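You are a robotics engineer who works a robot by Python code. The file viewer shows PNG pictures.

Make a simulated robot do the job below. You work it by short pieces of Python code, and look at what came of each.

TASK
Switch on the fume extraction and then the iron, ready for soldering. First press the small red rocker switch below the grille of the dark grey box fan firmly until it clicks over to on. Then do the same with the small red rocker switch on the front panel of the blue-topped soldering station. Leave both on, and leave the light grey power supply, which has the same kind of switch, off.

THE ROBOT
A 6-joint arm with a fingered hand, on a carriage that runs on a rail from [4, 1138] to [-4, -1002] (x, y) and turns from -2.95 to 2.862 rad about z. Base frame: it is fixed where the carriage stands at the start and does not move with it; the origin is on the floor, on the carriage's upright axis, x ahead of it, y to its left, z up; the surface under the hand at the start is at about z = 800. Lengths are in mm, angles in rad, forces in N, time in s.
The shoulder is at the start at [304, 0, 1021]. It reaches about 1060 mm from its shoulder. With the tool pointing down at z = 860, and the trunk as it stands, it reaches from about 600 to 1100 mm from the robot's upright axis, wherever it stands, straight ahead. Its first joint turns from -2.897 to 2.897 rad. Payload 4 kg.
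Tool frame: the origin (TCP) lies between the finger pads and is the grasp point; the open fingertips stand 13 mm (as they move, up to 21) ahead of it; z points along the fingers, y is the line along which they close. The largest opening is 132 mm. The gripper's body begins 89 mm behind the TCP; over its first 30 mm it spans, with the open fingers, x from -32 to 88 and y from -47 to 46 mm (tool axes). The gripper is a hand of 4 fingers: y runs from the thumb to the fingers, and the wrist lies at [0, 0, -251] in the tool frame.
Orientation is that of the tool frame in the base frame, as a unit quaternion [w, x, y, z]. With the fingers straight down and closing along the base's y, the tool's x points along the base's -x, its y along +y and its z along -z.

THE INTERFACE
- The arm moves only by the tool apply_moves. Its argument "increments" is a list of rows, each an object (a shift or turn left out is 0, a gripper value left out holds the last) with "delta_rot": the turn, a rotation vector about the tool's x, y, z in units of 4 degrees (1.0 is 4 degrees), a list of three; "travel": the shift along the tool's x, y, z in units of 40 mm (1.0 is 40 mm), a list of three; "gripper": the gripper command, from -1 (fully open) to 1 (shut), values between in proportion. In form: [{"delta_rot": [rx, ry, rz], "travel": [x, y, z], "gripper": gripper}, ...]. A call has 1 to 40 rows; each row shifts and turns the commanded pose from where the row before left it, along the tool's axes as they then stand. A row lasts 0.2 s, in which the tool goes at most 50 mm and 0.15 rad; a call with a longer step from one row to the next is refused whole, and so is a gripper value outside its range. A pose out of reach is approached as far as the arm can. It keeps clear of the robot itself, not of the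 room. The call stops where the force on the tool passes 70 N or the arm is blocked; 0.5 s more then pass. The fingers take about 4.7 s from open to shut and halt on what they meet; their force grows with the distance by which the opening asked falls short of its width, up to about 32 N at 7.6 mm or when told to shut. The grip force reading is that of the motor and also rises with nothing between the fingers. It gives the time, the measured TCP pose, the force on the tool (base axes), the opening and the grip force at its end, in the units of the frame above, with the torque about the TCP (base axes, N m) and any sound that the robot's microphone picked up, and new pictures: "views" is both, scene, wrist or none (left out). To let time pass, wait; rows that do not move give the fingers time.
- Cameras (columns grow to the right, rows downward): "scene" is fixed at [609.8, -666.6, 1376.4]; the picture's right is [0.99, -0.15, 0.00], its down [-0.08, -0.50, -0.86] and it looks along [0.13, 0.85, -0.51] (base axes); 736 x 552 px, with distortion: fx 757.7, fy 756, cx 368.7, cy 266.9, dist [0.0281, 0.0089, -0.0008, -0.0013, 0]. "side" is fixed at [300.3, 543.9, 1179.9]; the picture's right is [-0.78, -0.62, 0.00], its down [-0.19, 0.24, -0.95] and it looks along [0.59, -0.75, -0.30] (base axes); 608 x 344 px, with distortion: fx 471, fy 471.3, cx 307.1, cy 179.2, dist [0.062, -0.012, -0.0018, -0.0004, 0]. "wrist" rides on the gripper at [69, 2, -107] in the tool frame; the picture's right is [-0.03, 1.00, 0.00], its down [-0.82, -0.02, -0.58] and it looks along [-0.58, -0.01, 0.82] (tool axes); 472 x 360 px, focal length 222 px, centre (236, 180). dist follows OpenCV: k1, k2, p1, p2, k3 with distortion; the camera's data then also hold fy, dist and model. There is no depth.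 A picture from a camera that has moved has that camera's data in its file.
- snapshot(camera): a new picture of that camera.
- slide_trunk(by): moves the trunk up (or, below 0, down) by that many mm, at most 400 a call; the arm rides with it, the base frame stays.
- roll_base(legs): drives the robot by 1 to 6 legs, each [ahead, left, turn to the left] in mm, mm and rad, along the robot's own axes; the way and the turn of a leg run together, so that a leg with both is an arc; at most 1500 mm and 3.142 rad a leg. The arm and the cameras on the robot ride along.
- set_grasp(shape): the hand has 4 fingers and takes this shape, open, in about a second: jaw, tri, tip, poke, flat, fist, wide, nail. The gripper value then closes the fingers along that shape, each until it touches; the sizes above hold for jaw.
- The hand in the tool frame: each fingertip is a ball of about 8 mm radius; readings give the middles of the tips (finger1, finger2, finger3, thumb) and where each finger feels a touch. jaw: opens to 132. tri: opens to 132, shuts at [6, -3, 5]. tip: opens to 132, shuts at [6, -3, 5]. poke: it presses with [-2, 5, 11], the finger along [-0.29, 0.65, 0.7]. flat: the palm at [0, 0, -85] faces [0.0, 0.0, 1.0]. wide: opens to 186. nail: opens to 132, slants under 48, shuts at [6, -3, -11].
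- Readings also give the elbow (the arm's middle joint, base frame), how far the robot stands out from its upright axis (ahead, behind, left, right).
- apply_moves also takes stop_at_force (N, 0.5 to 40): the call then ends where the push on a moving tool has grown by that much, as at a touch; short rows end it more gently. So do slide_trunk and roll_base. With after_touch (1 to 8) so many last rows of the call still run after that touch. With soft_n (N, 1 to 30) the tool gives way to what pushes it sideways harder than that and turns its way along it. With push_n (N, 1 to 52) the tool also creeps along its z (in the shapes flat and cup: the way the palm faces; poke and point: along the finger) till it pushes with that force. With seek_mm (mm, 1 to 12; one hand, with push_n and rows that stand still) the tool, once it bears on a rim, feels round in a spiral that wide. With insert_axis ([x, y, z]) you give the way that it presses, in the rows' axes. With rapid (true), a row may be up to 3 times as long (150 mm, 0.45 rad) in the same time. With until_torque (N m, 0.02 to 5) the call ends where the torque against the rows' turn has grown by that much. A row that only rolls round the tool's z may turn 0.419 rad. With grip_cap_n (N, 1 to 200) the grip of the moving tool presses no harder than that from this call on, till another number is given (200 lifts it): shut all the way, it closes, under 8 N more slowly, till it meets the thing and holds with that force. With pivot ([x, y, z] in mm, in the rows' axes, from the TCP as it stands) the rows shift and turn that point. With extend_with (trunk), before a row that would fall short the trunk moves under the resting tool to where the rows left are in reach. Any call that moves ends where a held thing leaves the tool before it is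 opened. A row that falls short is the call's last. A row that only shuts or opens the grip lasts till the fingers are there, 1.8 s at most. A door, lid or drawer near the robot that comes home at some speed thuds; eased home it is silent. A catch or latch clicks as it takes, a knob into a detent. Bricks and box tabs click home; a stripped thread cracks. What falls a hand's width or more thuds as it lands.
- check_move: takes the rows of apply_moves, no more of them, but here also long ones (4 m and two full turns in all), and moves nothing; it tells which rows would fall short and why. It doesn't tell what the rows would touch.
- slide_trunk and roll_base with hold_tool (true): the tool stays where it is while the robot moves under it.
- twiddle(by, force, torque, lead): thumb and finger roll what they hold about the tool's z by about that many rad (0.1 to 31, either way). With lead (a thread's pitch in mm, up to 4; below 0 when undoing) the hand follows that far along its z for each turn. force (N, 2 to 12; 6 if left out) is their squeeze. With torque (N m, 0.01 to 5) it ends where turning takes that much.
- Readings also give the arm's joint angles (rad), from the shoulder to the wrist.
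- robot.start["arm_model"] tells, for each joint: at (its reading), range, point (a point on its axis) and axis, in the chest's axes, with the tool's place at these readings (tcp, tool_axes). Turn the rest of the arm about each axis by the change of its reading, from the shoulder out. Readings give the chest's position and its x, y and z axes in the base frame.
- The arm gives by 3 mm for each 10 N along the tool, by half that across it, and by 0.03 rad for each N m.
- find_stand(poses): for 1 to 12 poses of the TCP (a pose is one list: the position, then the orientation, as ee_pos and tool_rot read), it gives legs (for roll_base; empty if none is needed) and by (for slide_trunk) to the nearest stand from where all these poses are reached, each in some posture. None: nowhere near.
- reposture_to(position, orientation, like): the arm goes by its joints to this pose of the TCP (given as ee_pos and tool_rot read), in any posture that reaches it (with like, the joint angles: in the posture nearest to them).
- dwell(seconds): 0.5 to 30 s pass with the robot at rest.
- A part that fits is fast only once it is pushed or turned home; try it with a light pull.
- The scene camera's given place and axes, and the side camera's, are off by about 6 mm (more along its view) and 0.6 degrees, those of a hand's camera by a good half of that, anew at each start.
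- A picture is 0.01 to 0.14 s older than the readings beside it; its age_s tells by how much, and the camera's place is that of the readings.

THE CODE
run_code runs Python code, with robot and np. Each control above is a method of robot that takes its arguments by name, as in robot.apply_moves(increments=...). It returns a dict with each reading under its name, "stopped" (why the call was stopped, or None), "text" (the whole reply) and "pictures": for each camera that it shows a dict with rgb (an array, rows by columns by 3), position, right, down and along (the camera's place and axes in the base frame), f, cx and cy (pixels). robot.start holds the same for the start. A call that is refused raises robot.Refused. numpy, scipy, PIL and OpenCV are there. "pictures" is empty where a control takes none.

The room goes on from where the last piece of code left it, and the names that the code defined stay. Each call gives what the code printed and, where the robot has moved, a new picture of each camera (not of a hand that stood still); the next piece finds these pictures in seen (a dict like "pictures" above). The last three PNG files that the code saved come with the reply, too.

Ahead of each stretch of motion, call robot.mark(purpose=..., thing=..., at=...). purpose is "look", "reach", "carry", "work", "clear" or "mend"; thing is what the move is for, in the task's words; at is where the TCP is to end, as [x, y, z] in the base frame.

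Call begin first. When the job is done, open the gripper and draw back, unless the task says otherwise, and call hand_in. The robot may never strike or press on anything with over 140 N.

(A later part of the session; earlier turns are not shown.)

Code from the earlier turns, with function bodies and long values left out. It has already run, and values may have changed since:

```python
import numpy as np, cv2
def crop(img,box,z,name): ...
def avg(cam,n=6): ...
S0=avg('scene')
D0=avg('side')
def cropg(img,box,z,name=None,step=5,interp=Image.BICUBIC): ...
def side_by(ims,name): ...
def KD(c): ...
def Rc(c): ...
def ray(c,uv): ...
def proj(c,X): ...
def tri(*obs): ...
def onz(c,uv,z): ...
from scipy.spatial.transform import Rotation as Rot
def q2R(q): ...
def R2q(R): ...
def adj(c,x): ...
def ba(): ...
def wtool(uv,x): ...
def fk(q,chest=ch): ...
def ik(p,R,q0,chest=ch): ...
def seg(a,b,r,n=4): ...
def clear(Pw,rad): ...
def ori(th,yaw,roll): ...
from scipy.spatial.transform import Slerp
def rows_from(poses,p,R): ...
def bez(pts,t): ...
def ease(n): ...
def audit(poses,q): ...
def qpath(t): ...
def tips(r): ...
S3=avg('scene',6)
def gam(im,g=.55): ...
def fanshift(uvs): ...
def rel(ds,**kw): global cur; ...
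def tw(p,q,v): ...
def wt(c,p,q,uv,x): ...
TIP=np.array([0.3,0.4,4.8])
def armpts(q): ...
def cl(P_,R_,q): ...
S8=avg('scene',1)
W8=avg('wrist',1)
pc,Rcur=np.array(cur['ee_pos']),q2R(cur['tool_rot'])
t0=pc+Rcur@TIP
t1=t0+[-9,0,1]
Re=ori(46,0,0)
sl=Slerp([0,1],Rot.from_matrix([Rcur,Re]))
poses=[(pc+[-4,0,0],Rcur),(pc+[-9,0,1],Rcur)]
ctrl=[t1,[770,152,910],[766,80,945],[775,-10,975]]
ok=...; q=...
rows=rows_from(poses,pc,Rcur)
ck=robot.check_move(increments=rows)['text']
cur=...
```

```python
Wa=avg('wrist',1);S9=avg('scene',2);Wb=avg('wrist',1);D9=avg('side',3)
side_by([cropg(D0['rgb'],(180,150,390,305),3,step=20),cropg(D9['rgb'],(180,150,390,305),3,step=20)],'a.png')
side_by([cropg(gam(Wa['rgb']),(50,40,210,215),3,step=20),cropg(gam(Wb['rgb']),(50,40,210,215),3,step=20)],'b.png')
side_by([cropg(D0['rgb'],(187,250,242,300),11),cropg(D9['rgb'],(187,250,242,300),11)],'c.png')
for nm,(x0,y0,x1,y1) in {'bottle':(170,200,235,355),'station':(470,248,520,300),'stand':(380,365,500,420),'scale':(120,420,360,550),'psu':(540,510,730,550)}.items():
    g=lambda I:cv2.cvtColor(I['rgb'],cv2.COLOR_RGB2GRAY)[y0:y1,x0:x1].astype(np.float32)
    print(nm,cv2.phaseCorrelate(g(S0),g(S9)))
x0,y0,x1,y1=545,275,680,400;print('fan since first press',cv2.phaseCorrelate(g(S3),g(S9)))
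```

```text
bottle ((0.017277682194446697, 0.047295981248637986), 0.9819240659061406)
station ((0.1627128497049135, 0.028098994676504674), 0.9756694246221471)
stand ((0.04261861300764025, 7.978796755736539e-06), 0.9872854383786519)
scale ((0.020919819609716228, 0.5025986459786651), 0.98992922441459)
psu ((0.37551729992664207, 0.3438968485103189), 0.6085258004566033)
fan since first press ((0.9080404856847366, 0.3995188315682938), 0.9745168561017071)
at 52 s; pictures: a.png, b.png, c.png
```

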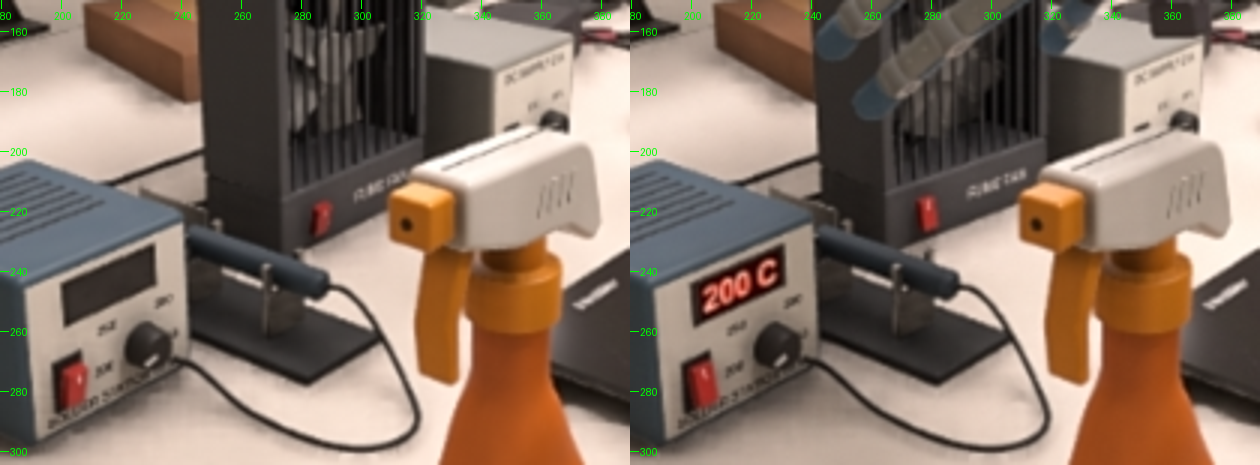

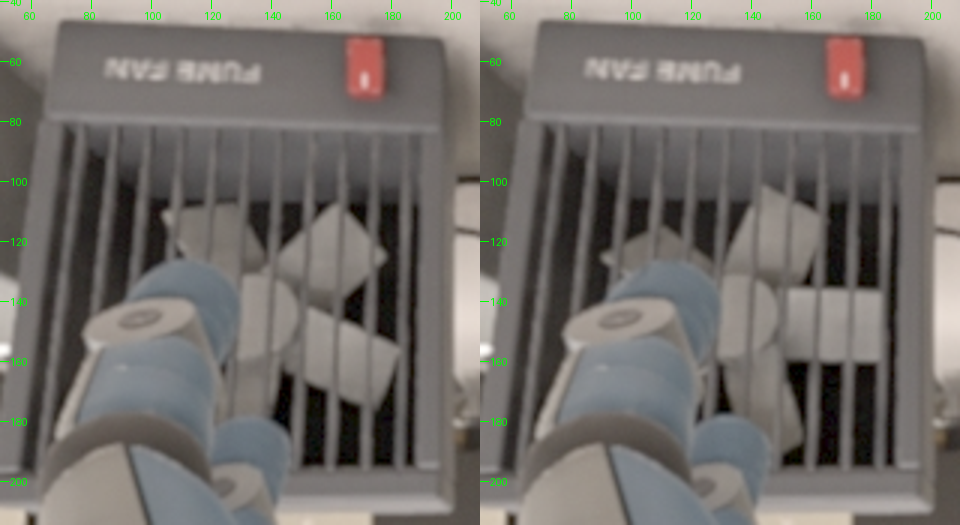

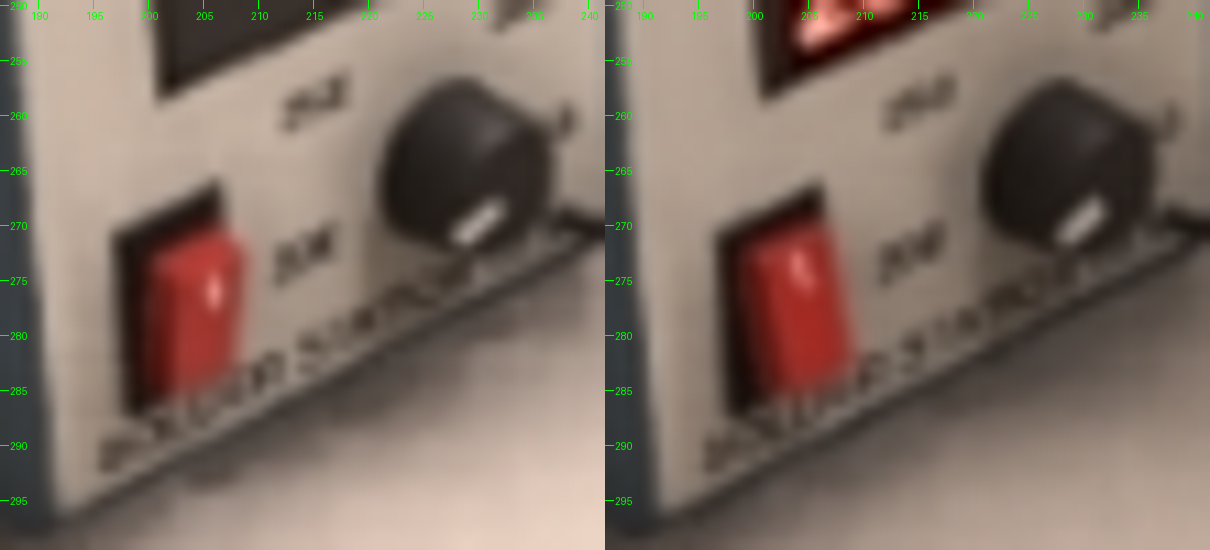

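Request:
hand_in()

```text
Handed in.
```

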